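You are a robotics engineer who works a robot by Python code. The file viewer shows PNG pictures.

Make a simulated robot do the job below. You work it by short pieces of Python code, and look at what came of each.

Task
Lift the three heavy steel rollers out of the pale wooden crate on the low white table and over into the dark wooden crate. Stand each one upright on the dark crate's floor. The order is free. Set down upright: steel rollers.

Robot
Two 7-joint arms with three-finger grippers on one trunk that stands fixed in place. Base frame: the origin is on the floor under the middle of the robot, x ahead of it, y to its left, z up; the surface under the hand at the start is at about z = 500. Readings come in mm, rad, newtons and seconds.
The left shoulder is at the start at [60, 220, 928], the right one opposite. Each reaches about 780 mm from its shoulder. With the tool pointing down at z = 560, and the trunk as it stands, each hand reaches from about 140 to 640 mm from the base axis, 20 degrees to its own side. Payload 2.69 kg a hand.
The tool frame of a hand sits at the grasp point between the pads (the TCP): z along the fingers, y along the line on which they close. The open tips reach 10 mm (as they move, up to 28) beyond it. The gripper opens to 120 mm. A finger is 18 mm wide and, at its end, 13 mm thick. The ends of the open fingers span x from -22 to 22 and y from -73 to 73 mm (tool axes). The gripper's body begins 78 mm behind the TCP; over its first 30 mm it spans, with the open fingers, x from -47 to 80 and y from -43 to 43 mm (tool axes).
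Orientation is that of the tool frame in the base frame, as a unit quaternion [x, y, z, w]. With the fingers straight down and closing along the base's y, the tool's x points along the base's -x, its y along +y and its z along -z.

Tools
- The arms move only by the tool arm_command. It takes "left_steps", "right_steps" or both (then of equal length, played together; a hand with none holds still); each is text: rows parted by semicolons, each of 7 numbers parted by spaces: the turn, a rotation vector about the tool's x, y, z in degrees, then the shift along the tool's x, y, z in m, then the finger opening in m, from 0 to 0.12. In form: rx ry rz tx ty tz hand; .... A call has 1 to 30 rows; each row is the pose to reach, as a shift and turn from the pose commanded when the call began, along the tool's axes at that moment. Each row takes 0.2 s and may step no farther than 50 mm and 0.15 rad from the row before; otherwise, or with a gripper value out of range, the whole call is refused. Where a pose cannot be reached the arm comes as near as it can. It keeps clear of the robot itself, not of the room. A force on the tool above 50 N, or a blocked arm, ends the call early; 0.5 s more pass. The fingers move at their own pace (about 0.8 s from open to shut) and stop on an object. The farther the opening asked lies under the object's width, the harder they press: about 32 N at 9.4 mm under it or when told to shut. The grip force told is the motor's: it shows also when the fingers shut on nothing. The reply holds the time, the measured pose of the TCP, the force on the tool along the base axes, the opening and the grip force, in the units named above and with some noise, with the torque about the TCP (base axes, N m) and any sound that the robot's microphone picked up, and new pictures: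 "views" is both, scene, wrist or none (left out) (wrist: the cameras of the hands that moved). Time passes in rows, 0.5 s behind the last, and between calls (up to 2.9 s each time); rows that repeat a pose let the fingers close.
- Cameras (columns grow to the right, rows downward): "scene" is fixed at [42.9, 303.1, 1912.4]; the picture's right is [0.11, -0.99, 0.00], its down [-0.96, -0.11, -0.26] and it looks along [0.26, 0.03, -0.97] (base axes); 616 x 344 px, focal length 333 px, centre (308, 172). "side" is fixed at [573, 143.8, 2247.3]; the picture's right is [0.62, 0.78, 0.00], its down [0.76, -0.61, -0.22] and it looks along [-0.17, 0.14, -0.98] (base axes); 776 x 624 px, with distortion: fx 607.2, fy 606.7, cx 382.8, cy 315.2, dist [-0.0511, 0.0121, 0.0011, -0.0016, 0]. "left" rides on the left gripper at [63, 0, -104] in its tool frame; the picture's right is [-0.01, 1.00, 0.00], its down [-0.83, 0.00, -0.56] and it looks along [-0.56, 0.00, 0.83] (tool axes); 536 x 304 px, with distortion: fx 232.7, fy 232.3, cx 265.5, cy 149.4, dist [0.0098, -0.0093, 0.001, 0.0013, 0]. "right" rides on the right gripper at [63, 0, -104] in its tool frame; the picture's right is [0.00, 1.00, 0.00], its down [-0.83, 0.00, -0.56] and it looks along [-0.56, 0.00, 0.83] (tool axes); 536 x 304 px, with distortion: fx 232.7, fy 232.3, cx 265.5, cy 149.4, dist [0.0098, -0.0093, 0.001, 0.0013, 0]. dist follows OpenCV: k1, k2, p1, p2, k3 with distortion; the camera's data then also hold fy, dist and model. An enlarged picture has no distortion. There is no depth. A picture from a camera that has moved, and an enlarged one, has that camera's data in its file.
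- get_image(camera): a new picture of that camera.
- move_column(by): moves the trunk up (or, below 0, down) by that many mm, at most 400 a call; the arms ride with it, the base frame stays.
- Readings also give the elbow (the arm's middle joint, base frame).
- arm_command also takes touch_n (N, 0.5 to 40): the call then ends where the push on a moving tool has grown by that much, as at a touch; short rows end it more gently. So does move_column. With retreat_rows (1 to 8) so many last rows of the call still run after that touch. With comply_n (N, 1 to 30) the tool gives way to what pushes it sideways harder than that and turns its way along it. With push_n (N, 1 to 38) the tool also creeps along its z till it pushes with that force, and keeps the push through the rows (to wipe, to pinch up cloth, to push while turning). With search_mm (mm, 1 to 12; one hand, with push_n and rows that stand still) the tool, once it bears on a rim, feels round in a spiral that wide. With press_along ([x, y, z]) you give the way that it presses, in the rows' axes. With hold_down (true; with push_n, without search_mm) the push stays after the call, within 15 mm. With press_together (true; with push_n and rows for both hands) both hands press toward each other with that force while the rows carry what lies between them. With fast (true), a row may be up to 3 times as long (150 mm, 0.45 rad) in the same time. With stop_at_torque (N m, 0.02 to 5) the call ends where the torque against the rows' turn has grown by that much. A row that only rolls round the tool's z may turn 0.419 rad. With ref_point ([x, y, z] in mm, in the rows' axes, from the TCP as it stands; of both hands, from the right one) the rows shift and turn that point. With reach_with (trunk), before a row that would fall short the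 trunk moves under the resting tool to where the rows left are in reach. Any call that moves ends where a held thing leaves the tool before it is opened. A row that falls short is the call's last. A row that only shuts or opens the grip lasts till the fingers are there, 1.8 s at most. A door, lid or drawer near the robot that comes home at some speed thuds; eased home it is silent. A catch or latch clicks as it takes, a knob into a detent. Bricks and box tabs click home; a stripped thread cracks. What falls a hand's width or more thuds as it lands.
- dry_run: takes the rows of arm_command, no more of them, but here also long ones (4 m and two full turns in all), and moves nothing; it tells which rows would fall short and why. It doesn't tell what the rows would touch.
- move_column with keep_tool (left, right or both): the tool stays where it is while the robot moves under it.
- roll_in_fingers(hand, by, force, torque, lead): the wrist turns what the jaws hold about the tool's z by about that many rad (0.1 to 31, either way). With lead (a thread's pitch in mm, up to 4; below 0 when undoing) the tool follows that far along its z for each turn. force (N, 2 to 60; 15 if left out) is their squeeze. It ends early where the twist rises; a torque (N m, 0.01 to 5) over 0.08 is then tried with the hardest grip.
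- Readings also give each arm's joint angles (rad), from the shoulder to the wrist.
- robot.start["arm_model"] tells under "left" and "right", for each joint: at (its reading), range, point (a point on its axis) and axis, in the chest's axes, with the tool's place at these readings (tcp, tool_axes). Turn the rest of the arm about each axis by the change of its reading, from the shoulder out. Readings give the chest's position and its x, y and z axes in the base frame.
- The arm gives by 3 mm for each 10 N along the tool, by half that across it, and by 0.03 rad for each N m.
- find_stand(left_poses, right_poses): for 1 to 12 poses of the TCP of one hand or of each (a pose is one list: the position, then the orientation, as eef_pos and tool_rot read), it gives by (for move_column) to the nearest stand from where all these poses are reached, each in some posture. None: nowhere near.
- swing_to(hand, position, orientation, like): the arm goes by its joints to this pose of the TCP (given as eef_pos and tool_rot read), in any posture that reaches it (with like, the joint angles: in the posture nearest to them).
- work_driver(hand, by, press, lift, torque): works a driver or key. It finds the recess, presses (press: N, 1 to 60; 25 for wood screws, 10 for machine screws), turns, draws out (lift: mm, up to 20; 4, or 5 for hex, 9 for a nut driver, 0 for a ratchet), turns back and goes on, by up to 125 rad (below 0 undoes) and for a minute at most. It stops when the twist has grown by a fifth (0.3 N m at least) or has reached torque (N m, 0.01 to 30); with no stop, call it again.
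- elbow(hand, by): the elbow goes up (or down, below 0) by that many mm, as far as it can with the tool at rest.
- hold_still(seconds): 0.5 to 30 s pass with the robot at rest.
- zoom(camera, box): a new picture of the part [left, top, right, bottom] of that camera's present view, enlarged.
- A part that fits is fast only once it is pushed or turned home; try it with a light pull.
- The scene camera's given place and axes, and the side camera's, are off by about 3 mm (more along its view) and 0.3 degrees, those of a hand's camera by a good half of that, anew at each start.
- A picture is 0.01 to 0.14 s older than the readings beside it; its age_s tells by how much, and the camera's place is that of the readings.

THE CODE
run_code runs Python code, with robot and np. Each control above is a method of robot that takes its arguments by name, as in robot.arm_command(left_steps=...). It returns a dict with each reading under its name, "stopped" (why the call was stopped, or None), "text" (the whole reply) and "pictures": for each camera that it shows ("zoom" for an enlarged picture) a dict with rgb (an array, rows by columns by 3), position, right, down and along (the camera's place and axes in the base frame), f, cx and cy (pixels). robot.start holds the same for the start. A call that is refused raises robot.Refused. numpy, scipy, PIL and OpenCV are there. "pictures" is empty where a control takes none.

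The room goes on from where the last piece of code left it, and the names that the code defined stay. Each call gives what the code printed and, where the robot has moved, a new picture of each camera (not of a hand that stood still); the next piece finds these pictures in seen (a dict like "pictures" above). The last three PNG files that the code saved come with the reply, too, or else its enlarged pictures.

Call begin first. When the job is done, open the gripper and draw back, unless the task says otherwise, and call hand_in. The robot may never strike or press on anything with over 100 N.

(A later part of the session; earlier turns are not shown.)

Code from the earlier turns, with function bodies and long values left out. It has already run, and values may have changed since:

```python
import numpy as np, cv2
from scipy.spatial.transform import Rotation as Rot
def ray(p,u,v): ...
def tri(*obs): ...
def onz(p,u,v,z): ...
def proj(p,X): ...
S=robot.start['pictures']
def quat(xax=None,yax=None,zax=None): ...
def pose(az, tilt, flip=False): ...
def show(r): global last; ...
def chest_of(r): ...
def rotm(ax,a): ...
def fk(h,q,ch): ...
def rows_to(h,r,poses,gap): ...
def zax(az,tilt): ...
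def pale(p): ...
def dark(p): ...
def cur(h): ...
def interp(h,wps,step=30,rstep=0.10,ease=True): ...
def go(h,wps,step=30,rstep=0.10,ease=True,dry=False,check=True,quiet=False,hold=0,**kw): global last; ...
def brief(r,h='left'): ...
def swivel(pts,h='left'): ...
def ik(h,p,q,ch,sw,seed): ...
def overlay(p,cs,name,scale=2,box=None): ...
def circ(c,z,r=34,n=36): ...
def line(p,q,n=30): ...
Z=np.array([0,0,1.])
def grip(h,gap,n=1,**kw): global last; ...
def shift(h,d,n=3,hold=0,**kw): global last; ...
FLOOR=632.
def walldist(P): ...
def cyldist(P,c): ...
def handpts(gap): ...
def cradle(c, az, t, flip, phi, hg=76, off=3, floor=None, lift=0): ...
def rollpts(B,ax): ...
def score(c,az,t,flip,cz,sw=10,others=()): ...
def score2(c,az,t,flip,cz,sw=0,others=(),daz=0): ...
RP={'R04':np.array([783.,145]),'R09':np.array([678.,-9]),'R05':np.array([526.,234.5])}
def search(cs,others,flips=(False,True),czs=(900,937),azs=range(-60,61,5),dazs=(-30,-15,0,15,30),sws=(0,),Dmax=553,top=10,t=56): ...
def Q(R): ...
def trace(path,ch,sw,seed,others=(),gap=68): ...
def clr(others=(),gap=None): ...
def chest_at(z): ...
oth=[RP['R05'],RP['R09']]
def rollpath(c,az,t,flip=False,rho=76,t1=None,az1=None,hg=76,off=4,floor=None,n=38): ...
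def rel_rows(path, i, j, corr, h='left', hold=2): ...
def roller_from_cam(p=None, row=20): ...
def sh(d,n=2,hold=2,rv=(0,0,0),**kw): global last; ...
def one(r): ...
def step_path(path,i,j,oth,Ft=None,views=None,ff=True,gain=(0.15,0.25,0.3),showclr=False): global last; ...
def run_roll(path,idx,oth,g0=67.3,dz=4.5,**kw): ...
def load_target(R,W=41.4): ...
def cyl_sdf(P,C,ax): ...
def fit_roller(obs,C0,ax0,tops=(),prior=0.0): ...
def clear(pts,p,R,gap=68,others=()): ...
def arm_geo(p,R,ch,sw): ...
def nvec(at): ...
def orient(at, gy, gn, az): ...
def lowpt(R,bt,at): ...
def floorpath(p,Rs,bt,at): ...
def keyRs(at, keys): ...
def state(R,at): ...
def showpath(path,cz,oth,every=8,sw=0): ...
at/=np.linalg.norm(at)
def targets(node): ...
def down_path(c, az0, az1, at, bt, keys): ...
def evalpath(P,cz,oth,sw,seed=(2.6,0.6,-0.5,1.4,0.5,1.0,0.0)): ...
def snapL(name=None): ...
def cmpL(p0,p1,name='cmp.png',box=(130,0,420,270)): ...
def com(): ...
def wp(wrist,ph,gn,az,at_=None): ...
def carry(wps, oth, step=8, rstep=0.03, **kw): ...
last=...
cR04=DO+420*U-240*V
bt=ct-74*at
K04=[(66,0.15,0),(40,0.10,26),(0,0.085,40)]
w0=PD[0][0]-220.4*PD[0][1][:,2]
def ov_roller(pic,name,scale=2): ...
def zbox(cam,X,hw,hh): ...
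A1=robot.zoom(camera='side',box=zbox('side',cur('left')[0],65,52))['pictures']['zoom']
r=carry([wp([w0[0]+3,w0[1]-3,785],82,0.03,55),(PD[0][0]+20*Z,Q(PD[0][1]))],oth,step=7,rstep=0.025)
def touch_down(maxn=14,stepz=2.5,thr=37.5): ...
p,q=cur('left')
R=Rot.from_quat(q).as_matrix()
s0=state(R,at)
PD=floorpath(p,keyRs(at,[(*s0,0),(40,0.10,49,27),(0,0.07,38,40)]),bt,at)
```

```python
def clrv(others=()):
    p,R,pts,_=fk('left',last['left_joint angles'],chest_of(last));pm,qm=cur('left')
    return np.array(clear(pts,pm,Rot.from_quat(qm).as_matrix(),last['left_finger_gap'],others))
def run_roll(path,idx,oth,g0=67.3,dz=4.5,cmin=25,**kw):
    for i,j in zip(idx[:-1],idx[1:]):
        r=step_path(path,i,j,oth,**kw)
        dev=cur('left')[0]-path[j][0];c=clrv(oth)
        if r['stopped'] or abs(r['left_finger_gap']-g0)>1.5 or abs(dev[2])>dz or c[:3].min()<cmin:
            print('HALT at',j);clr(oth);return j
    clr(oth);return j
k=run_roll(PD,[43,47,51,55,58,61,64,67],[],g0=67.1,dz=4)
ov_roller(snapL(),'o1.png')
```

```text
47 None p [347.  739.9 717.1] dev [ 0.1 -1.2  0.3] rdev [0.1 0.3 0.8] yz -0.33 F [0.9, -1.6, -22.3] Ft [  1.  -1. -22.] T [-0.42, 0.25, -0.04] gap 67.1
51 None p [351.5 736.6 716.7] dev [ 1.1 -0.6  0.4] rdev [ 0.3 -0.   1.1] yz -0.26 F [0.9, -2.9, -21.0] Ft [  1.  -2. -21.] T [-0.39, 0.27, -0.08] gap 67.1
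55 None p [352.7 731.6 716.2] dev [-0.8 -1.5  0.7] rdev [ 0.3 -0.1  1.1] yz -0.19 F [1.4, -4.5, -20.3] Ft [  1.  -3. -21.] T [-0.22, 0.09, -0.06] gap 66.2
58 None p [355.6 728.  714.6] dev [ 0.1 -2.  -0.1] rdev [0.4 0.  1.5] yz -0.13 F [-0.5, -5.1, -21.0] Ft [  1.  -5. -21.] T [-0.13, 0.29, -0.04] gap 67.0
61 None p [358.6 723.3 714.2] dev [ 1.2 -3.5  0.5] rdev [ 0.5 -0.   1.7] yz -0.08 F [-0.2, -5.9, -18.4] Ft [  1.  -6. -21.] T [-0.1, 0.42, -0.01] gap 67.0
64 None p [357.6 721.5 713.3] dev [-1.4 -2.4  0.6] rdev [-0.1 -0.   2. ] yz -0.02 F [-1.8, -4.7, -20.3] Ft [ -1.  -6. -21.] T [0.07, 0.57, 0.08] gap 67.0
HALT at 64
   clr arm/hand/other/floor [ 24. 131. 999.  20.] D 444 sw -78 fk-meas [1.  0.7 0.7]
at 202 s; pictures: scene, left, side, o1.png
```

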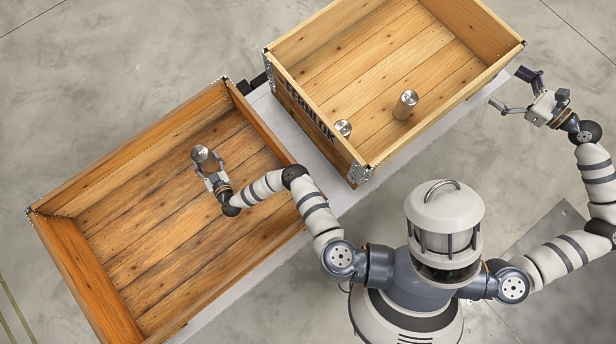

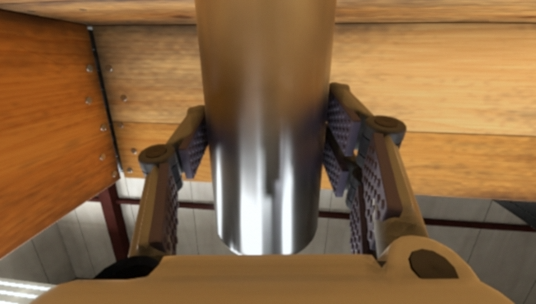

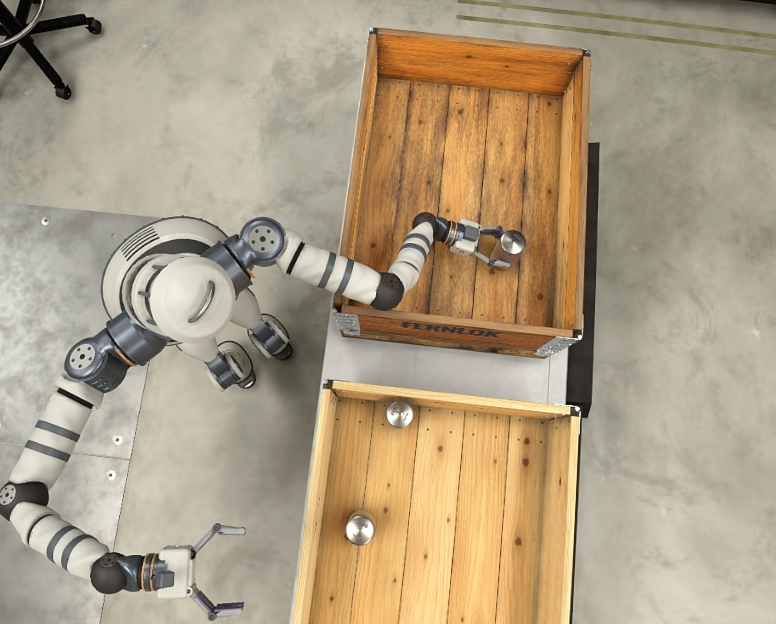

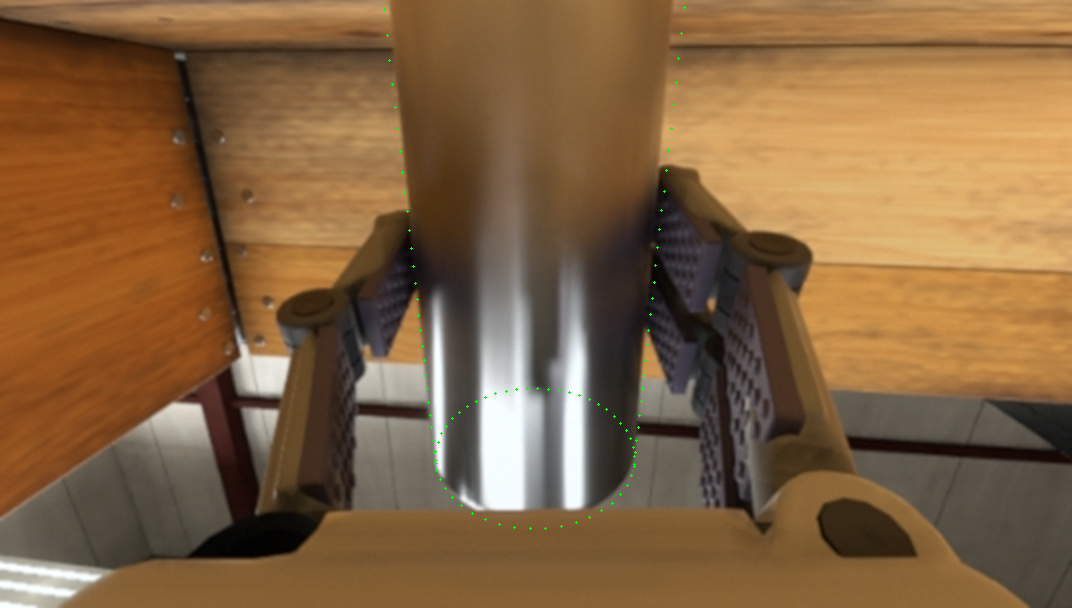

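```python
def unload(n=4):
    for i in range(n):
        F=np.array(last['left_contact_force'])
        if np.linalg.norm(F)<4: break
        sh(np.clip([0.15*F[0],0.15*F[1],0.25*F[2]],-4,4),n=3,hold=2)
unload()
r=grip('left',0.0655,3)
r=grip('left',0.072,3)
r=grip('left',0.100,2);clr([])
A1=robot.zoom(camera='side',box=zbox('side',cur('left')[0],65,52))['pictures']['zoom']
```

```text
t 202.6 None [357.8 722.5 713.3] tilt 76.4 az 38.9 yz -0.010 F [-0.5, -5.5, -13.5] T [0.25, 0.63, 0.06] gap 67.0 28.7 ch [33.8, 1.5, 984.7]
t 203.7 None [359.1 721.2 713.1] tilt 76.8 az 39.1 yz -0.003 F [1.8, 1.5, -1.4] T [0.54, 0.68, 0.01] gap 67.0 28.8 ch [32.1, -0.5, 984.9]
t 205.7 stop None [357.7 720.1 714.9] tilt 77.4 az 39.2 yz 0.004 F [1.7, 1.9, 1.0] T [0.04, 0.0, 0.02] gap 67.0 4.0 
     q [1.761, 0.456, -0.963, 1.522, 0.112, 1.346, 1.114] el [290.1, 370.1, 896.2] chest [32.1, -0.4, 985.0]
   >> left joints allow a turn about the tool's z of: [6.283, -2.967]
t 208.0 stop None [357.6 722.4 709. ] tilt 75.9 az 38.7 yz -0.039 F [-0.1, 0.6, -0.4] T [0.01, 0.05, -0.02] gap 71.5 0.0 
     q [1.766, 0.473, -0.96, 1.508, 0.068, 1.339, 1.155] el [283.3, 374.4, 897.7] chest [32.0, -0.6, 984.9]
   >> left joints allow a turn about the tool's z of: [6.283, -2.967]
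t 209.0 stop None [357.6 722.5 708.9] tilt 75.7 az 38.7 yz -0.040 F [0.0, 0.1, -0.4] T [0.0, -0.01, 0.0] gap 99.6 0.1 
     q [1.766, 0.473, -0.96, 1.508, 0.068, 1.339, 1.155] el [283.3, 374.4, 897.7] chest [32.0, -0.6, 984.9]
   >> left joints allow a turn about the tool's z of: [6.283, -2.967]
   clr arm/hand/other/floor [ 26. 141. 999.  16.] D 447 sw -77 fk-meas [-1.3 -1.5  0.8]
at 209 s; pictures: scene, left, side, 421_zoom.png
```

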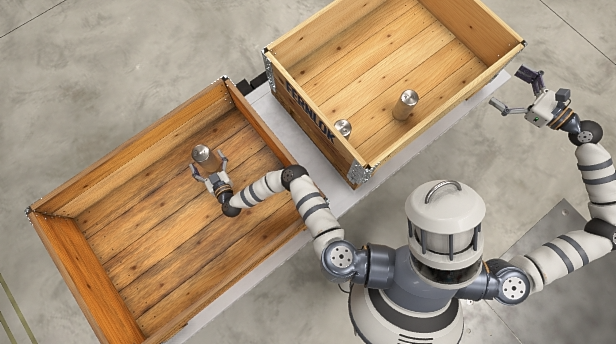

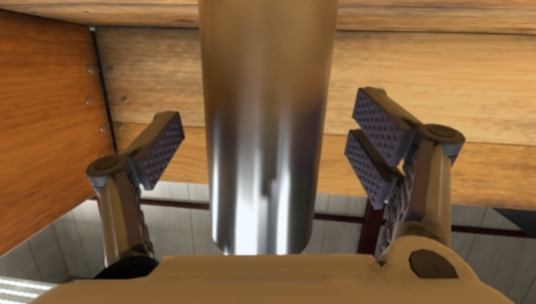

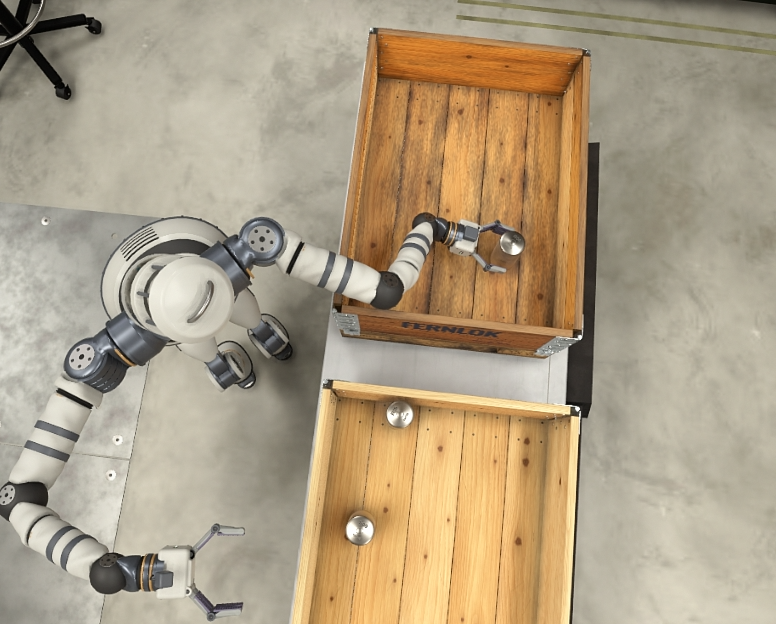

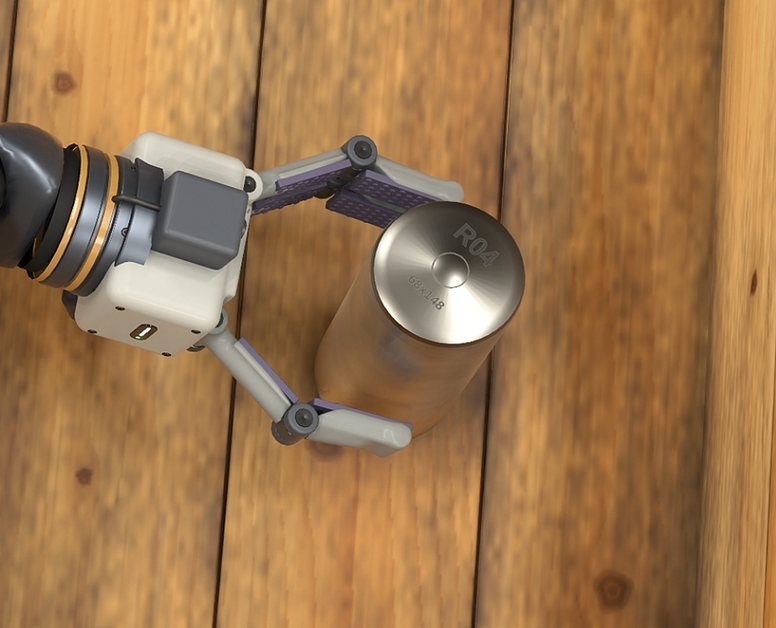

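```python
DP={'R04':onz(A1,450,270,781)[:2]};print(DP)
r=sh([-8,-6,15],n=3,hold=1)
r=robot.elbow(hand='left',by=80);last=r;one(r);clr([])
p,q=cur('left')
r=go('left',[(p+[-25,-20,50],q),(p+[-25,-20,200],pose(40,70))],step=20);clr(DP.values())
# plan for R09 and R05
def grasp_frame(t,off,hg):
    R0=Rot.from_quat(pose(0,t)).as_matrix();a_=R0.T@Z;return a_,np.array([0,0,off])-hg*a_
def up_path(c,az0,az1,at,bt,phi1=64,gn1=0.12,n=64):
    Rs=keyRs(at,[(0,0,az0,0),(phi1*0.5,gn1*0.3,(az0+az1)/2,n//2),(phi1,gn1,az1,n//2)])
    p=np.array([c[0],c[1],FLOOR])-Rs[0]@bt
    return floorpath(p,Rs,bt,at)
def score3(P,cz,others,sw=0,idx=(64,32,0)):
    m=999;Dm=0;mr=999;ch=chest_at(cz)
    for i in idx:
        p,R,B,ax=P[i];pts,D=arm_geo(p,R,ch,sw);Dm=max(Dm,D)
        if pts is None: return -999,Dm,0
        m=min(m,*clear(pts,p,R,100 if i==0 else 68,others)[:3]);mr=min(mr,walldist(rollpts(B,ax)).min())
    return m,Dm,mr
at2,bt2=grasp_frame(56,3,74)
base={(a0,d):up_path([0,0],a0,a0+d,at2,bt2) for a0 in range(-80,21,5) for d in (10,20,30,40,50,60)}
def moved(P,c): o=np.array([c[0],c[1],0]);return [(p+o,R,B+o,ax) for p,R,B,ax in P]
res=[]
for (a0,d),P in base.items():
    Pm=moved(P,RP['R09'])
    for cz in (903,937):
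        res.append((*np.round(score3(Pm,cz,[RP['R05']])),a0,d,cz))
res.sort(key=lambda x:-x[0])
for x in res[:12]: print([int(v) for v in x])
```

```text
{'R04': array([370.41 , 730.071])}
t 210.1 None [349.4 717.9 717.7] tilt 75.6 az 38.5 yz -0.041 F [-0.5, 0.5, 0.5] T [0.02, 0.0, 0.0] gap 99.6 0.1 ch [32.0, -0.6, 984.9]
t 211.3 None [349.5 717.9 717.6] tilt 75.9 az 38.8 yz -0.037 F [0.8, -0.7, -0.9] T [-0.01, 0.0, -0.01] gap 99.6 0.0 ch [32.7, -0.9, 986.1]
   clr arm/hand/other/floor [ 99. 150. 999.  24.] D 438 sw -46 fk-meas [-0.1 -1.9 -0.5]
t 214.5 stop None [323.7 698.7 918.5] tilt 70.1 az 39.8 yz 0.002 F [0.4, -0.1, 0.4] T [0.03, 0.03, 0.02] gap 99.6 0.1 
     q [2.597, 0.367, -1.403, 1.937, -0.674, 1.304, 1.112] el [272.0, 349.2, 1115.8] chest [32.6, -0.8, 986.0]
   >> left joints allow a turn about the tool's z of: [6.283, -2.094]
   clr arm/hand/other/floor [157. 183. 121. 236.] D 364 sw -53 fk-meas [ 0.2 -1.3 -0.4]
[19, 537, 71, -60, 40, 937]
[17, 528, 71, -60, 40, 903]
[16, 514, 71, -50, 30, 937]
[15, 556, 71, -70, 50, 903]
[15, 550, 71, -65, 40, 937]
[14, 505, 71, -50, 30, 903]
[13, 541, 71, -65, 40, 903]
[12, 525, 71, -55, 30, 937]
[12, 496, 71, -40, 20, 937]
[10, 516, 71, -55, 30, 903]
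[10, 487, 71, -40, 20, 903]
[9, 504, 71, -45, 20, 937]
at 214 s; pictures: scene, left, side
```

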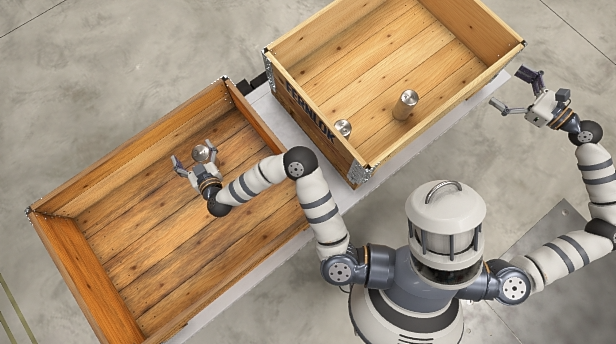

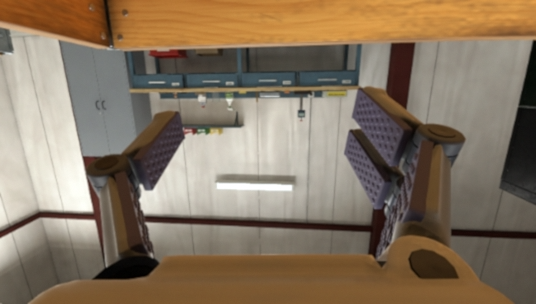

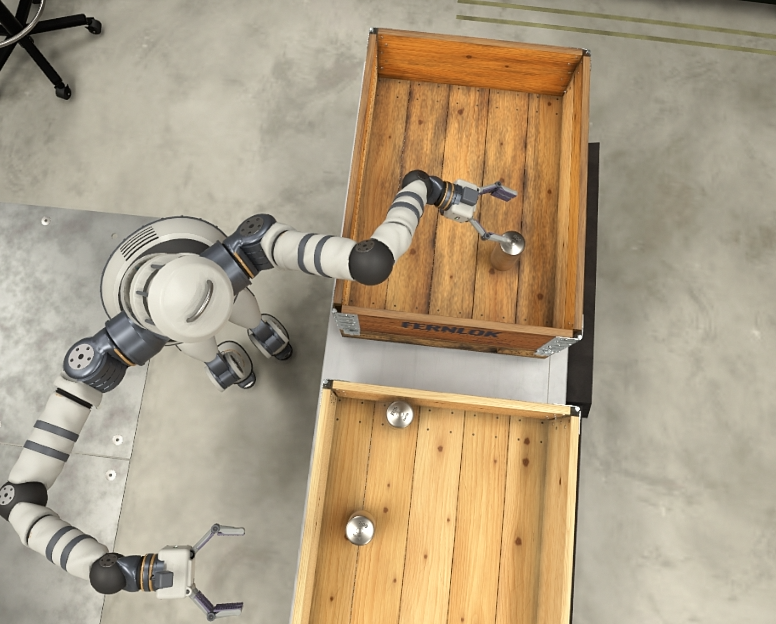

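```python
base={(a0,d):up_path([0,0],a0,a0+d,at2,bt2,phi1=66,gn1=0.2,n=66) for a0 in range(-70,-34,3) for d in (25,30,35,40,45)}
res=[]
for (a0,d),P in base.items():
    Pm=moved(P,RP['R09'])
    for cz in (915,937):
        res.append((*np.round(score3(Pm,cz,[RP['R05']],idx=(66,50,33,0))),a0,d,cz))
res.sort(key=lambda x:-x[0])
for x in res[:8]: print([int(v) for v in x])
P9=up_path(RP['R09'],-55,-19,at2,bt2,phi1=66,gn1=0.2,n=66)
showpath(P9,930,[RP['R05']],every=11)
x=trace(P9[::22],chest_at(930),0,[2.4,-0.2,0,1.0,-1.5,0.7,1.5],[RP['R05']])
for sw in (-20,20,40): print(sw,score3(P9,930,[RP['R05']],sw,idx=(66,50,33,0)))
```

```text
[24, 555, 71, -67, 45, 937]
[23, 550, 71, -67, 45, 915]
[23, 539, 71, -61, 40, 937]
[22, 534, 71, -61, 40, 915]
[22, 525, 71, -55, 35, 937]
[22, 512, 71, -49, 30, 937]
[21, 558, 71, -70, 45, 915]
[21, 547, 71, -64, 40, 937]
0 [677.  -7. 708.] wrist [572. 143. 831.] yz 0.00 lean 0 D 523 clr [55. 53. 50. 43.] rollerwall 71
11 [692.  -3. 712.] wrist [572. 134. 837.] yz -0.19 lean 11 D 524 clr [61. 63. 61. 39.] rollerwall 71
22 [703.   7. 714.] wrist [569. 132. 836.] yz -0.37 lean 22 D 521 clr [61. 73. 60. 34.] rollerwall 75
33 [709.  21. 713.] wrist [559. 134. 827.] yz -0.54 lean 33 D 512 clr [55. 59. 51. 27.] rollerwall 82
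44 [711.  36. 709.] wrist [546. 135. 816.] yz -0.69 lean 44 D 502 clr [47. 50. 42. 20.] rollerwall 90
55 [707.  50. 702.] wrist [528. 133. 800.] yz -0.81 lean 55 D 488 clr [36. 43. 35. 12.] rollerwall 97
66 [699.  61. 693.] wrist [507. 128. 779.] yz -0.90 lean 67 D 475 clr [22. 36. 40.  4.] rollerwall 104
[677.  -7. 708.] q [ 2.41 -0.14  0.04  0.96 -1.71  0.65  1.21] err 0.0 sw -0 clr [56. 53. 50. 43.]
[703.   7. 714.] q [ 2.43 -0.16  0.05  0.98 -1.56  0.47  1.68] err 0.0 sw 0 clr [63. 73. 60. 34.]
[711.  36. 709.] q [ 2.46 -0.16  0.06  1.14 -0.9   0.41  1.59] err 0.0 sw -0 clr [48. 50. 42. 20.]
[699.  61. 693.] q [ 2.46 -0.19  0.07  1.33 -0.21  0.6   1.45] err 0.0 sw -0 clr [22. 36. 40.  4.]
-20 (np.float64(4.646817330967586), np.float64(522.7477154955818), np.float64(71.23932384670736))
20 (np.float64(10.4803377091256), np.float64(522.7477154955818), np.float64(71.23932384670736))
40 (np.float64(-7.030663266202769), np.float64(522.7477154955818), np.float64(71.23932384670736))
at 214 s; pictures: none, as the robot has not moved
```

```python
base={(a0,d):up_path([0,0],a0,a0+d,at2,bt2,phi1=66,gn1=0.2,n=66) for a0 in range(-60,21,5) for d in (20,30,40)}
res=[]
for c in ([700,10],[715,17],[730,35],[745,60],[755,100],[760,145],[745,100],[730,70],[735,190]):
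    best=[]
    for (a0,d),P in base.items():
        Pm=moved(P,c)
        for cz in (915,):
            s=[score3(Pm,cz,[RP['R05']],sw,idx=(66,0)) for sw in (-12,12)]
            if max(x[1] for x in s)<545: best.append((round(min(x[0] for x in s)),round(s[0][0]),round(s[1][0]),round(s[0][1]),round(s[0][2]),a0,d))
    best.sort(key=lambda x:-x[0]);print(c,best[:3])
```

```text
[700, 10] [(16, 19, 16, 538, 100, -55, 40), (14, 21, 14, 516, 100, -45, 30), (10, 22, 10, 501, 100, -35, 20)]
[715, 17] [(17, 17, 19, 521, 116, -40, 30), (16, 16, 21, 540, 116, -50, 40), (16, 17, 16, 508, 116, -30, 20)]
[730, 35] [(19, 19, 19, 525, 139, -35, 30), (18, 18, 22, 543, 139, -45, 40), (17, 20, 17, 515, 139, -25, 20)]
[745, 60] [(18, 26, 18, 530, 167, -30, 30), (15, 26, 15, 521, 167, -20, 20), (14, 14, 24, 525, 167, -25, 30)]
[755, 100] [(18, 27, 18, 536, 153, -30, 40), (17, 27, 17, 525, 147, -20, 30), (16, 16, 25, 530, 149, -25, 40)]
[760, 145] [(21, 21, 23, 523, 115, -15, 40), (20, 20, 22, 520, 110, -5, 30), (19, 19, 21, 525, 106, 5, 20)]
[745, 100] [(17, 24, 17, 526, 146, -30, 40), (15, 24, 15, 515, 140, -20, 30), (13, 13, 25, 520, 142, -25, 40)]
[730, 70] [(14, 14, 20, 521, 160, -35, 40), (14, 14, 18, 509, 155, -25, 30), (13, 24, 13, 530, 164, -40, 40)]
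[735, 190] [(12, 12, 12, 496, 63, 0, 40), (8, 8, 8, 498, 59, 10, 30), (6, 6, 6, 511, 55, 20, 20)]
at 214 s; pictures: none, as the robot has not moved
```

```python
r=go('left',[([480,520,980],pose(25,68)),([620,250,990],pose(-10,62))],step=30);clr(DP.values())
r=robot.elbow(hand='left',by=40);last=r;one(r);clr([])
P9=up_path(RP['R09'],-55,-20,at2,bt2,phi1=63,gn1=0.22,n=64);showpath(P9,930,[RP['R05']],every=16)
p0,R0=P9[0][:2];back=np.array([np.cos(np.radians(-55)),np.sin(np.radians(-55)),0])
r=go('left',[(p0-35*back+Z*230+[-20,0,0],Q(R0))],step=30);clr([RP['R05']]);brief(last)
```

```text
t 220.1 stop None [621.7 249.2 988.9] tilt 61.9 az -10.1 yz -0.007 F [0.8, -0.7, 0.1] T [0.0, 0.01, 0.01] gap 99.6 0.2 
     q [1.705, -0.41, -2.463, 1.754, -0.307, 1.726, 2.384] el [316.5, 121.2, 909.0] chest [34.0, -0.8, 984.4]
   >> left joints allow a turn about the tool's z of: [5.411, -0.524]
   clr arm/hand/other/floor [ 41. 123. 456. 323.] D 402 sw -133 fk-meas [ 0.6 -0.4  0.5]
t 220.6 None [621.7 249.4 988.9] tilt 61.9 az -10.2 yz -0.007 F [-0.2, 0.4, 0.1] T [0.0, -0.03, 0.0] gap 99.6 0.1 ch [34.0, -0.8, 984.4]
   clr arm/hand/other/floor [ 41. 123. 999. 323.] D 402 sw -133 fk-meas [ 0.2 -0.4  0.3]
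0 [677.  -7. 708.] wrist [572. 143. 831.] yz 0.00 lean 0 D 523 clr [55. 53. 50. 43.] rollerwall 71
16 [697.   0. 714.] wrist [572. 131. 838.] yz -0.27 lean 16 D 523 clr [63. 67. 63. 37.] rollerwall 72
32 [709.  18. 713.] wrist [561. 132. 830.] yz -0.52 lean 32 D 514 clr [58. 60. 55. 28.] rollerwall 81
48 [711.  40. 707.] wrist [543. 132. 816.] yz -0.73 lean 48 D 500 clr [48. 47. 44. 18.] rollerwall 92
64 [702.  58. 696.] wrist [515. 126. 790.] yz -0.87 lean 64 D 480 clr [28. 38. 41.  6.] rollerwall 103
DRY 10 left hand would fall short: row 5, 6, 7, 8, 9, 10 (row 5: joint 2, 3 at its end (1 is at the shoulder); short by 32.0 mm and 0.087 rad; another posture of the arm reaches the last pose; with reach_with the robot looks for a place from which the rows are in reach)
Traceback (most recent call last):
  File "code63", line 6, in <module>
    r=go('left',[(p0-35*back+Z*230+[-20,0,0],Q(R0))],step=30);clr([RP['R05']]);brief(last)
  File "code11", line 34, in go
    raise RuntimeError('not in reach')
RuntimeError: not in reach
at 221 s; pictures: scene, left, side
```

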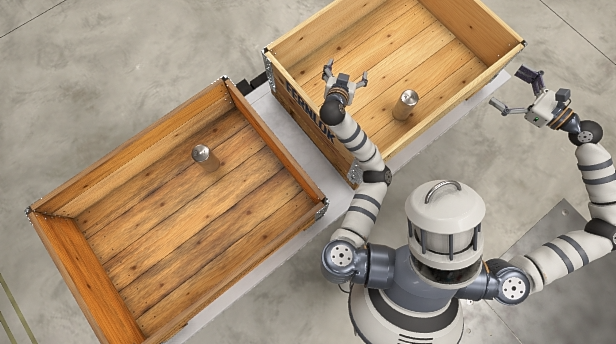

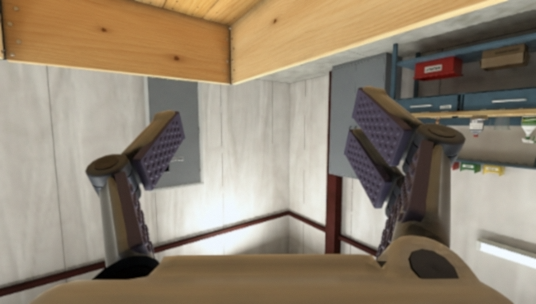

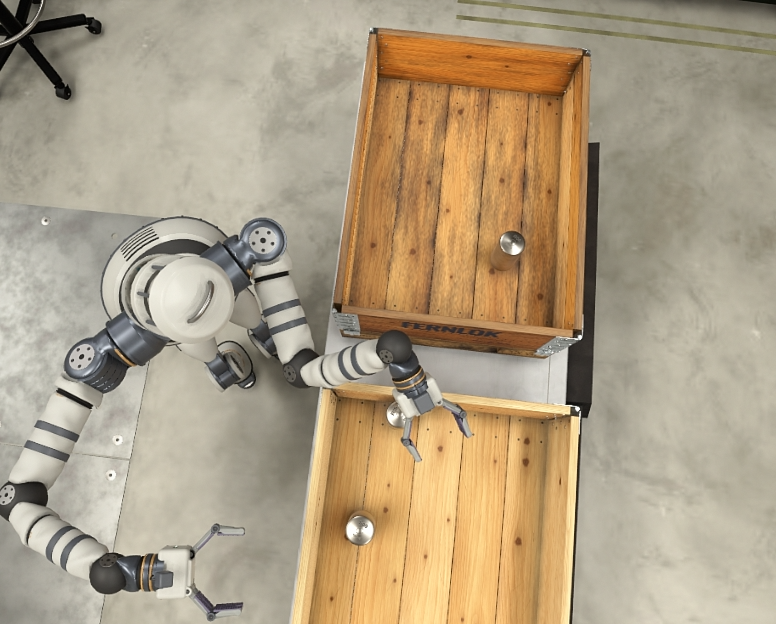

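```python
def swing_checked(p,q,seed,sw=5,others=(),cmin=35,h='left'):
    global last
    ch=chest_of(last);x,e,s,pts=ik(h,np.array(p,float),q,ch,sw,np.array(seed,float));x0=np.array(last[h+'_joint angles'])
    cs=[];zs=[]
    for f in np.linspace(0,1,21):
        P_,R,pts_,_=fk(h,x0+(x-x0)*f,ch);cs.append(min(clear(pts_,P_,R,100,others)[:3]));zs.append(P_)
    print('target q',x.round(2),'err %.1f sw %.0f'%(e,s),'clearance on the way',np.round(cs));print('tcp z',np.round(np.array(zs)[::2,2]))
    assert e<1 and min(cs)>=cmin
    r=robot.swing_to(hand=h,position=list(map(float,p)),orientation=list(map(float,q)),like=list(map(float,x)));last=r;brief(r);clr(others);return r
r=swing_checked([640,40,1010],Q(R0),[2.6,-0.1,0.1,1.1,-1.9,0.9,1.3],sw=5,others=[RP['R05'],RP['R09']])
```

```text
target q [ 2.86  0.    0.12  1.08 -2.24  0.84  1.78] err 0.0 sw 5 clearance on the way [ 41.  49.  59.  70.  61.  42.  19.   5.   6.   2.  14.  -0.  -8.  -7.   2.   0.  33.  71. 113. 130. 160.]
tcp z [ 989.  954.  907.  857.  813.  785.  778.  797.  842.  913. 1010.]
Traceback (most recent call last):
  File "code64", line 11, in <module>
    r=swing_checked([640,40,1010],Q(R0),[2.6,-0.1,0.1,1.1,-1.9,0.9,1.3],sw=5,others=[RP['R05'],RP['R09']])
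  File "code64", line 9, in swing_checked
    assert e<1 and min(cs)>=cmin
           ^^^^^^^^^^^^^^^^^^^^^
AssertionError
at 221 s; pictures: none, as the robot has not moved
```

```python
r=robot.move_column(by=40);last=r;brief(r);clr([])
ch=chest_of(last);x=np.array(last['left_joint angles']);pc,qc=cur('left')
chain=[([690,330,1040],pose(-5,62),-120),([700,360,1040],pose(-5,62),-90),([700,350,1040],pose(-5,62),-60),([700,320,1040],pose(-10,60),-30),([690,250,1040],pose(-25,58),0),([655,100,1030],pose(-45,56),10)]
plan=[]
for p,q,sw in chain:
    x1,e,s,pts=ik('left',np.array(p,float),q,ch,sw,x)
    cs=[];zs=[]
    for f in np.linspace(0,1,11):
        P_,R,pts_,_=fk('left',x+(x1-x)*f,ch);cs.append(min(clear(pts_,P_,R,100,())[:2]));zs.append(P_[2])
    print(p,x1.round(2),'err %.1f sw %.0f'%(e,s),'min clr %.0f min z %.0f'%(min(cs),min(zs)));x=x1;plan.append((p,q,x1))
```

```text
t 221.8 stop None [ 621.8  248.6 1031. ] tilt 62.2 az -10.2 yz -0.008 F [-0.3, -0.1, 0.6] T [-0.03, 0.01, -0.01] gap 99.6 0.0 
     q [1.618, -0.41, -2.433, 1.695, -0.311, 1.672, 2.375] el [304.2, 124.5, 958.7] chest [19.3, -0.4, 1027.6]
   clr arm/hand/other/floor [ 90. 165. 999. 365.] D 413 sw -132 fk-meas [0.  0.7 0.7]
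[690, 330, 1040] [ 1.86 -0.23 -2.16  1.22 -0.44  1.38  2.3 ] err 0.0 sw -120 min clr 90 min z 1032
[700, 360, 1040] [ 2.14 -0.2  -1.65  1.09 -0.78  1.18  2.06] err 0.0 sw -90 min clr 146 min z 1039
[700, 350, 1040] [ 2.4  -0.19 -1.14  1.11 -1.14  0.94  1.87] err 0.0 sw -60 min clr 173 min z 1039
[700, 320, 1040] [ 2.61 -0.04 -0.64  1.08 -1.58  0.73  1.82] err 0.0 sw -30 min clr 169 min z 1030
[690, 250, 1040] [ 2.71  0.16 -0.16  1.05 -2.13  0.66  1.85] err 0.0 sw -0 min clr 170 min z 1026
[655, 100, 1030] [ 2.72  0.1   0.14  1.11 -2.32  0.69  1.82] err 0.0 sw 10 min clr 184 min z 1030
at 222 s; pictures: scene, right, left, side
```

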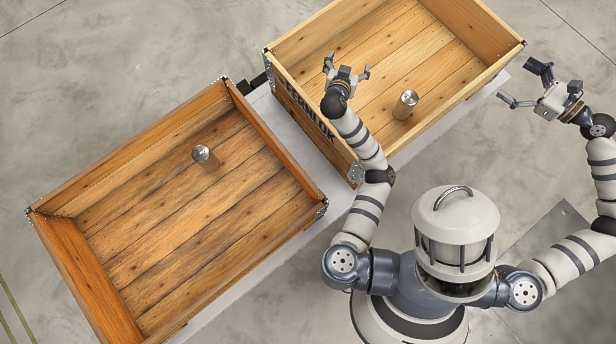

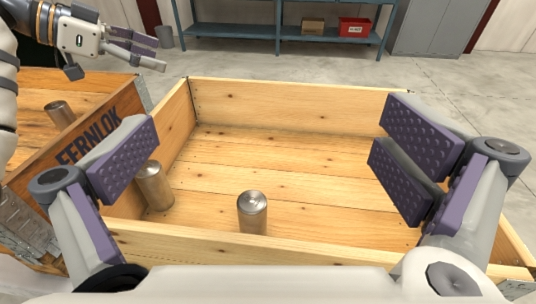

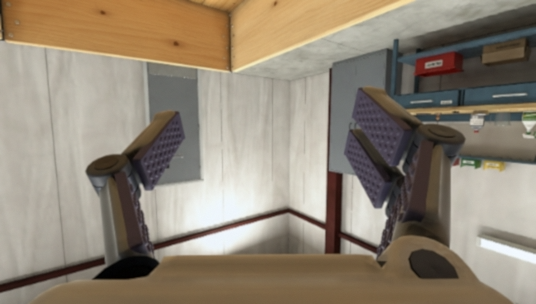

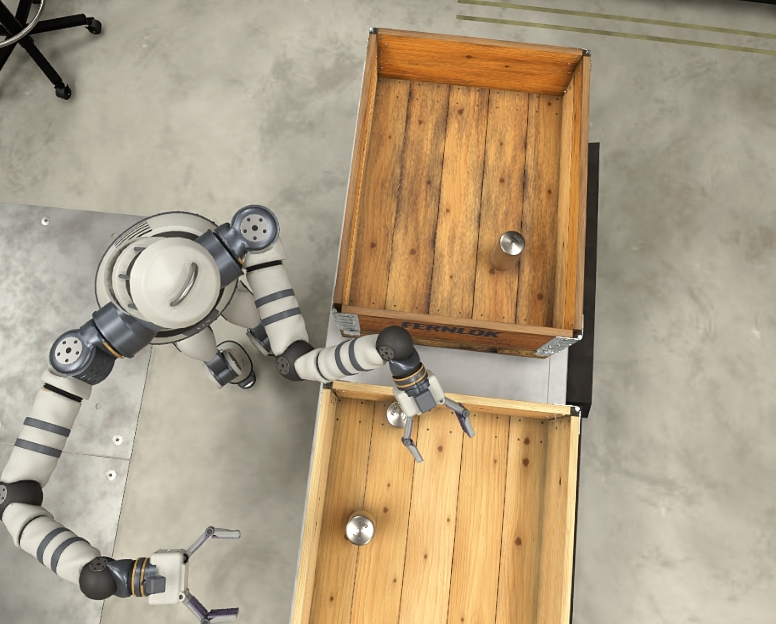

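```python
for p,q,x1 in plan:
    r=robot.swing_to(hand='left',position=list(map(float,p)),orientation=list(map(float,q)),like=list(map(float,x1)));last=r;one(r);clr([])
    assert not r['stopped'] and np.abs(np.array(r['left_joint angles'])-x1).max()<0.5
r=robot.move_column(by=-97);last=r;brief(r);clr([RP['R05'],RP['R09']])
r=go('left',[(p0-25*back+Z*150,Q(R0))],step=20);clr([RP['R05'],RP['R09']])
```

```text
t 223.1 None [ 690.8  329.7 1039.7] tilt 61.6 az -5.1 yz 0.002 F [0.2, 0.3, -0.1] T [0.01, -0.02, -0.02] gap 99.6 0.0 ch [17.9, 0.3, 1027.4]
   clr arm/hand/other/floor [154. 175. 999. 375.] D 492 sw -116 fk-meas [-1.6  0.1  0.6]
t 224.4 None [ 699.   360.4 1039.5] tilt 62.1 az -5.0 yz -0.001 F [0.4, -0.4, 0.2] T [-0.01, 0.02, 0.01] gap 99.6 0.1 ch [18.9, 0.8, 1028.9]
   clr arm/hand/other/floor [191. 174. 999. 374.] D 509 sw -87 fk-meas [1.8 0.2 0.3]
t 225.9 None [ 699.7  348.7 1039. ] tilt 62.3 az -5.1 yz -0.003 F [0.7, -0.4, 0.6] T [-0.05, 0.01, 0.02] gap 99.6 0.0 ch [19.2, 0.8, 1029.4]
   clr arm/hand/other/floor [206. 173. 999. 373.] D 506 sw -59 fk-meas [1.2 2.4 1.4]
t 227.2 None [ 699.6  320.1 1039.7] tilt 60.0 az -10.0 yz -0.001 F [0.1, 0.4, 0.7] T [0.0, 0.02, 0.01] gap 99.6 0.0 ch [18.9, 0.7, 1028.8]
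   clr arm/hand/other/floor [206. 178. 999. 378.] D 509 sw -33 fk-meas [0.8 0.3 0.8]
t 228.6 None [ 688.5  248.9 1038.7] tilt 58.1 az -25.1 yz -0.002 F [0.5, 0.7, -0.2] T [-0.02, -0.04, 0.0] gap 99.6 0.1 ch [20.1, 0.3, 1027.3]
   clr arm/hand/other/floor [204. 182. 999. 381.] D 513 sw -2 fk-meas [2.5 0.8 2. ]
t 229.6 None [ 655.1   99.5 1030. ] tilt 56.1 az -44.8 yz 0.001 F [-0.1, 0.6, 0.3] T [-0.02, -0.04, 0.01] gap 99.6 0.0 ch [17.7, -0.4, 1028.5]
   clr arm/hand/other/floor [207. 200. 999. 372.] D 505 sw 5 fk-meas [-0.7 -0.9  0.7]
t 231.4 stop None [655.  100.6 935.3] tilt 56.2 az -44.9 yz -0.001 F [-0.1, 0.3, -0.6] T [0.01, 0.0, -0.05] gap 99.6 0.1 
     q [2.958, -0.251, -0.414, 1.274, -1.609, 1.019, 1.562] el [269.6, 156.5, 1113.6] chest [45.0, 0.6, 928.8]
   clr arm/hand/other/floor [126. 124. 138. 277.] D 484 sw -27 fk-meas [ 0.4  0.4 -1.9]
t 233.4 stop None [663.6  12.1 855.6] tilt 55.9 az -55.4 yz -0.001 F [0.7, -0.1, -0.2] T [0.01, -0.01, 0.0] gap 99.6 0.1 
     q [2.772, -0.255, -0.208, 1.127, -1.656, 0.911, 1.456] el [304.5, 150.8, 1070.2] chest [46.5, 1.1, 928.5]
   >> left joints allow a turn about the tool's z of: [4.538, -1.396]
   clr arm/hand/other/floor [122.  48.  60. 197.] D 504 sw -18 fk-meas [0.4 2.1 0.2]
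at 233 s; pictures: scene, right, left, side
```

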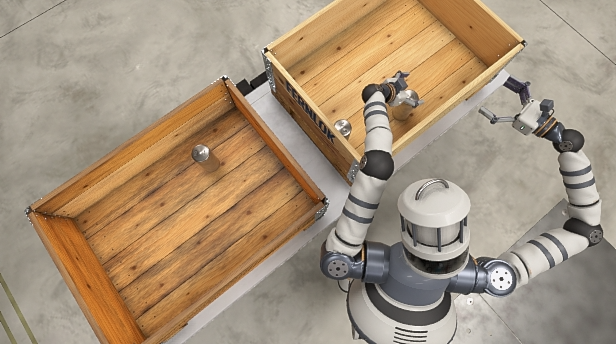

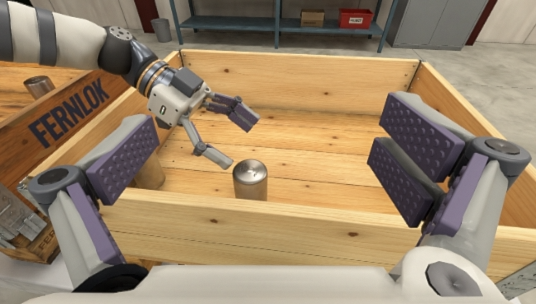

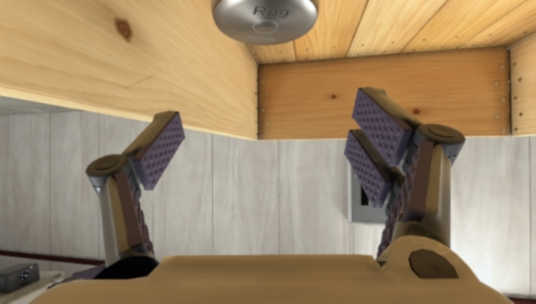

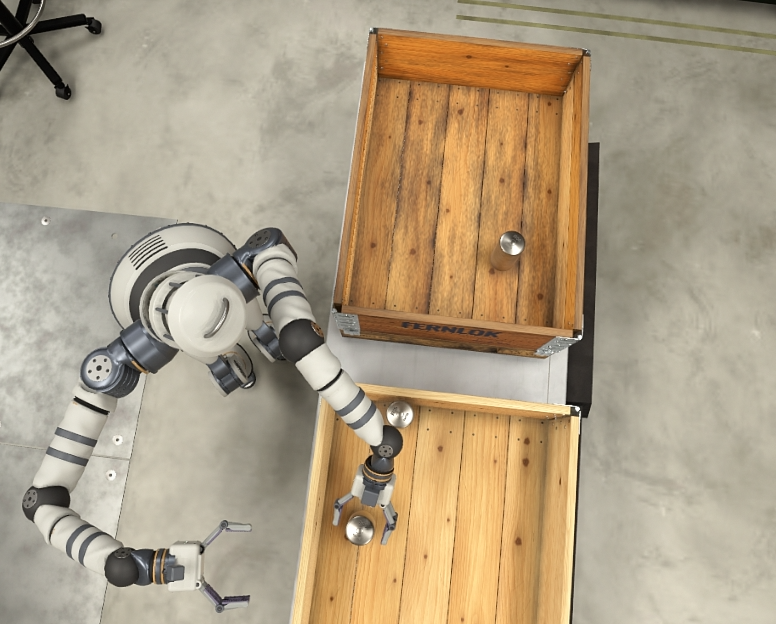

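```python
oth=[RP['R05']]
r=swing_checked(p0-25*back+Z*150,Q(R0),last['left_joint angles'],sw=15,others=[RP['R05'],RP['R09']],cmin=30)
r=go('left',[(p0-18*back+Z*90,Q(R0))],step=20,quiet=True);one(r);clr(oth)
r=go('left',[(p0-16*back+Z*40,Q(R0))],step=10,touch_n=5,quiet=True);one(r);clr(oth)
assert not r['stopped']
r=go('left',[(p0-14*back,Q(R0))],step=10,touch_n=5,quiet=True);one(r);clr(oth)
L1=snapL();overlay(L1,[],'o1.png')
```

```text
target q [ 2.77  0.04  0.3   1.15 -2.26  0.6   1.62] err 0.0 sw 15 clearance on the way [50. 50. 49. 49. 49. 48. 48. 48. 47. 47. 47. 47. 46. 46. 46. 46. 46. 47. 47. 47. 48.]
tcp z [856. 850. 846. 843. 842. 841. 842. 844. 847. 852. 858.]
t 234.6 stop None [662.7  13.1 856.9] tilt 55.7 az -55.3 yz -0.000 F [0.1, -0.2, 0.9] T [-0.03, 0.03, -0.01] gap 99.6 0.0 
     q [2.775, -0.009, 0.206, 1.126, -2.149, 0.661, 1.58] el [307.9, 209.9, 1074.5] chest [46.6, 1.0, 928.6]
   clr arm/hand/other/floor [117.  48.  61. 199.] D 504 sw 9 fk-meas [1.7 1.7 0.6]
t 235.9 None [664.7   7.1 800.3] tilt 55.9 az -54.8 yz 0.002 F [-1.1, -0.7, 0.2] T [0.01, 0.05, 0.05] gap 99.6 0.1 ch [45.0, -0.7, 927.6]
   clr arm/hand/other/floor [100.  41.  77. 142.] D 501 sw 15 fk-meas [-0.5 -0.4 -0.4]
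t 238.6 None [669.8   6.  743.3] tilt 56.2 az -54.9 yz -0.003 F [-0.3, 0.0, 0.3] T [0.02, -0.03, -0.01] gap 99.6 0.1 ch [45.1, -0.7, 927.6]
   clr arm/hand/other/floor [66. 44. 67. 85.] D 508 sw 19 fk-meas [-0.9 -0.8  0.7]
t 240.6 None [668.3   5.  709.6] tilt 55.9 az -55.3 yz 0.001 F [-0.1, 0.2, 0.7] T [-0.03, 0.02, -0.01] gap 99.6 0.1 ch [45.3, -0.5, 924.9]
   clr arm/hand/other/floor [42. 42. 41. 51.] D 512 sw 21 fk-meas [-0.7  0.1 -0.5]
at 241 s; pictures: scene, left, side, o1.png
```

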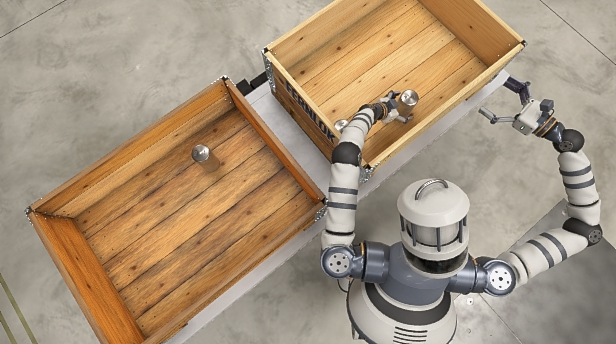

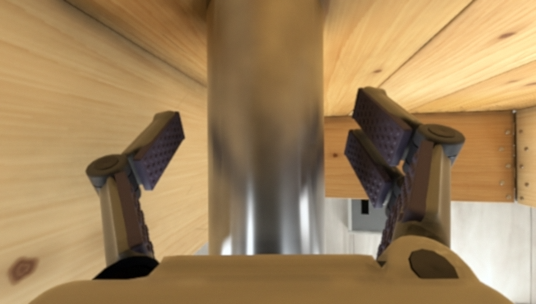

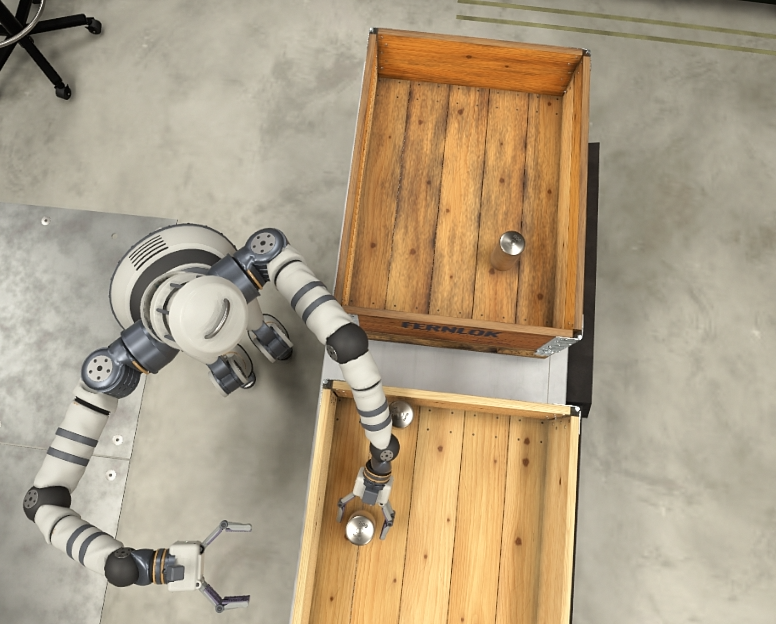

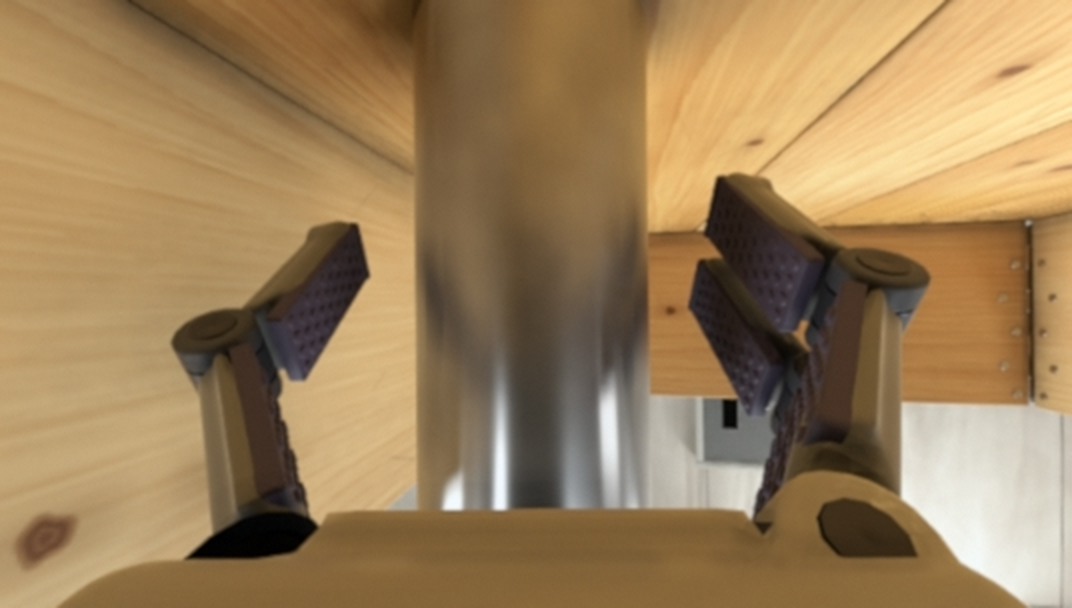

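```python
p,q=cur('left');c9=p+back*18.0;print(c9)
tgt=c9-back*2.0;tgt[2]=707.5
r=go('left',[(tgt,Q(R0))],step=4,quiet=True,hold=2);one(r)
e=tgt-cur('left')[0]
if np.linalg.norm(e)>1.5: r=sh(e,n=2,hold=2)
r=grip('left',0.078,1)
r=grip('left',0.066,2)
r=grip('left',0.0,2)
def preload(Ft,n=7):
    for i in range(n):
        e=np.array(last['left_contact_force'])-Ft
        if np.linalg.norm(e)<3: break
        sh(np.clip(np.array([0.2,0.2,0.35])*e,[-1.5,-1.5,-2.5],[1.5,1.5,2.5]),n=2,hold=3)
preload(np.array([0,0,-20.]))
clr(oth)
L0=snapL();overlay(L0,[],'o1.png')
A1=robot.zoom(camera='side',box=zbox('side',cur('left')[0],65,52))['pictures']['zoom']
```

```text
[678.624  -9.745 709.6  ]
t 242.5 None [676.4  -6.5 708.2] tilt 56.5 az -54.4 yz 0.006 F [0.2, -0.6, 0.2] T [0.01, -0.01, 0.0] gap 99.6 0.0 ch [45.4, -0.5, 924.9]
t 243.4 None [678.4  -8.9 707.3] tilt 56.5 az -54.6 yz 0.004 F [-0.2, -0.4, -0.3] T [0.01, -0.01, -0.04] gap 99.6 0.0 ch [45.4, -0.5, 924.9]
t 244.2 stop None [678.4  -8.9 707.2] tilt 56.5 az -54.6 yz 0.004 F [-0.4, -0.3, 0.2] T [0.0, -0.02, -0.02] gap 77.7 0.1 
     q [2.393, 0.003, 0.354, 0.965, -2.079, 0.487, 1.299] el [350.7, 210.9, 966.4] chest [45.4, -0.5, 924.9]
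   >> left joints allow a turn about the tool's z of: [4.712, -1.745]
t 245.2 stop None [678.1  -9.2 707.3] tilt 56.5 az -54.8 yz 0.003 F [-1.4, -0.4, 0.5] T [-0.04, 0.04, -0.06] gap 66.1 1.8 
     q [2.393, 0.003, 0.356, 0.965, -2.079, 0.489, 1.297] el [350.7, 210.9, 966.4] chest [45.3, -0.5, 924.9]
   >> left joints allow a turn about the tool's z of: [4.712, -1.745]
t 246.6 stop None [678.2  -9.2 707.2] tilt 56.5 az -55.0 yz 0.001 F [-2.9, -2.0, 0.2] T [0.18, -0.28, 0.21] gap 66.1 30.6 
     q [2.391, 0.002, 0.351, 0.96, -2.082, 0.496, 1.304] el [349.4, 212.9, 967.2] chest [45.1, -0.5, 924.9]
   >> left joints allow a turn about the tool's z of: [4.712, -1.745]
t 247.7 None [678.2  -9.3 707.3] tilt 56.2 az -55.0 yz 0.003 F [-2.6, 0.9, -5.7] T [0.01, -0.05, -0.02] gap 66.1 30.2 ch [45.6, -0.4, 924.9]
t 248.8 None [678.2  -9.3 707.3] tilt 56.2 az -54.8 yz 0.004 F [-3.7, 1.8, -12.6] T [0.09, 0.05, -0.07] gap 66.1 30.4 ch [46.4, -0.1, 925.7]
t 249.9 None [678.2  -9.4 707.4] tilt 56.1 az -54.8 yz 0.006 F [-1.5, 2.7, -22.6] T [0.17, -0.12, -0.05] gap 66.1 30.2 ch [47.3, 0.0, 925.8]
t 251.0 None [678.1  -9.4 707.4] tilt 56.3 az -54.7 yz 0.008 F [0.0, 1.1, -20.3] T [0.26, -0.08, 0.12] gap 66.1 30.3 ch [47.5, -0.1, 925.8]
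   clr arm/hand/other/floor [47. 54. 52. 42.] D 521 sw 20 fk-meas [-0.2 -0.   0.2]
at 251 s; pictures: scene, left, side, o1.png
```

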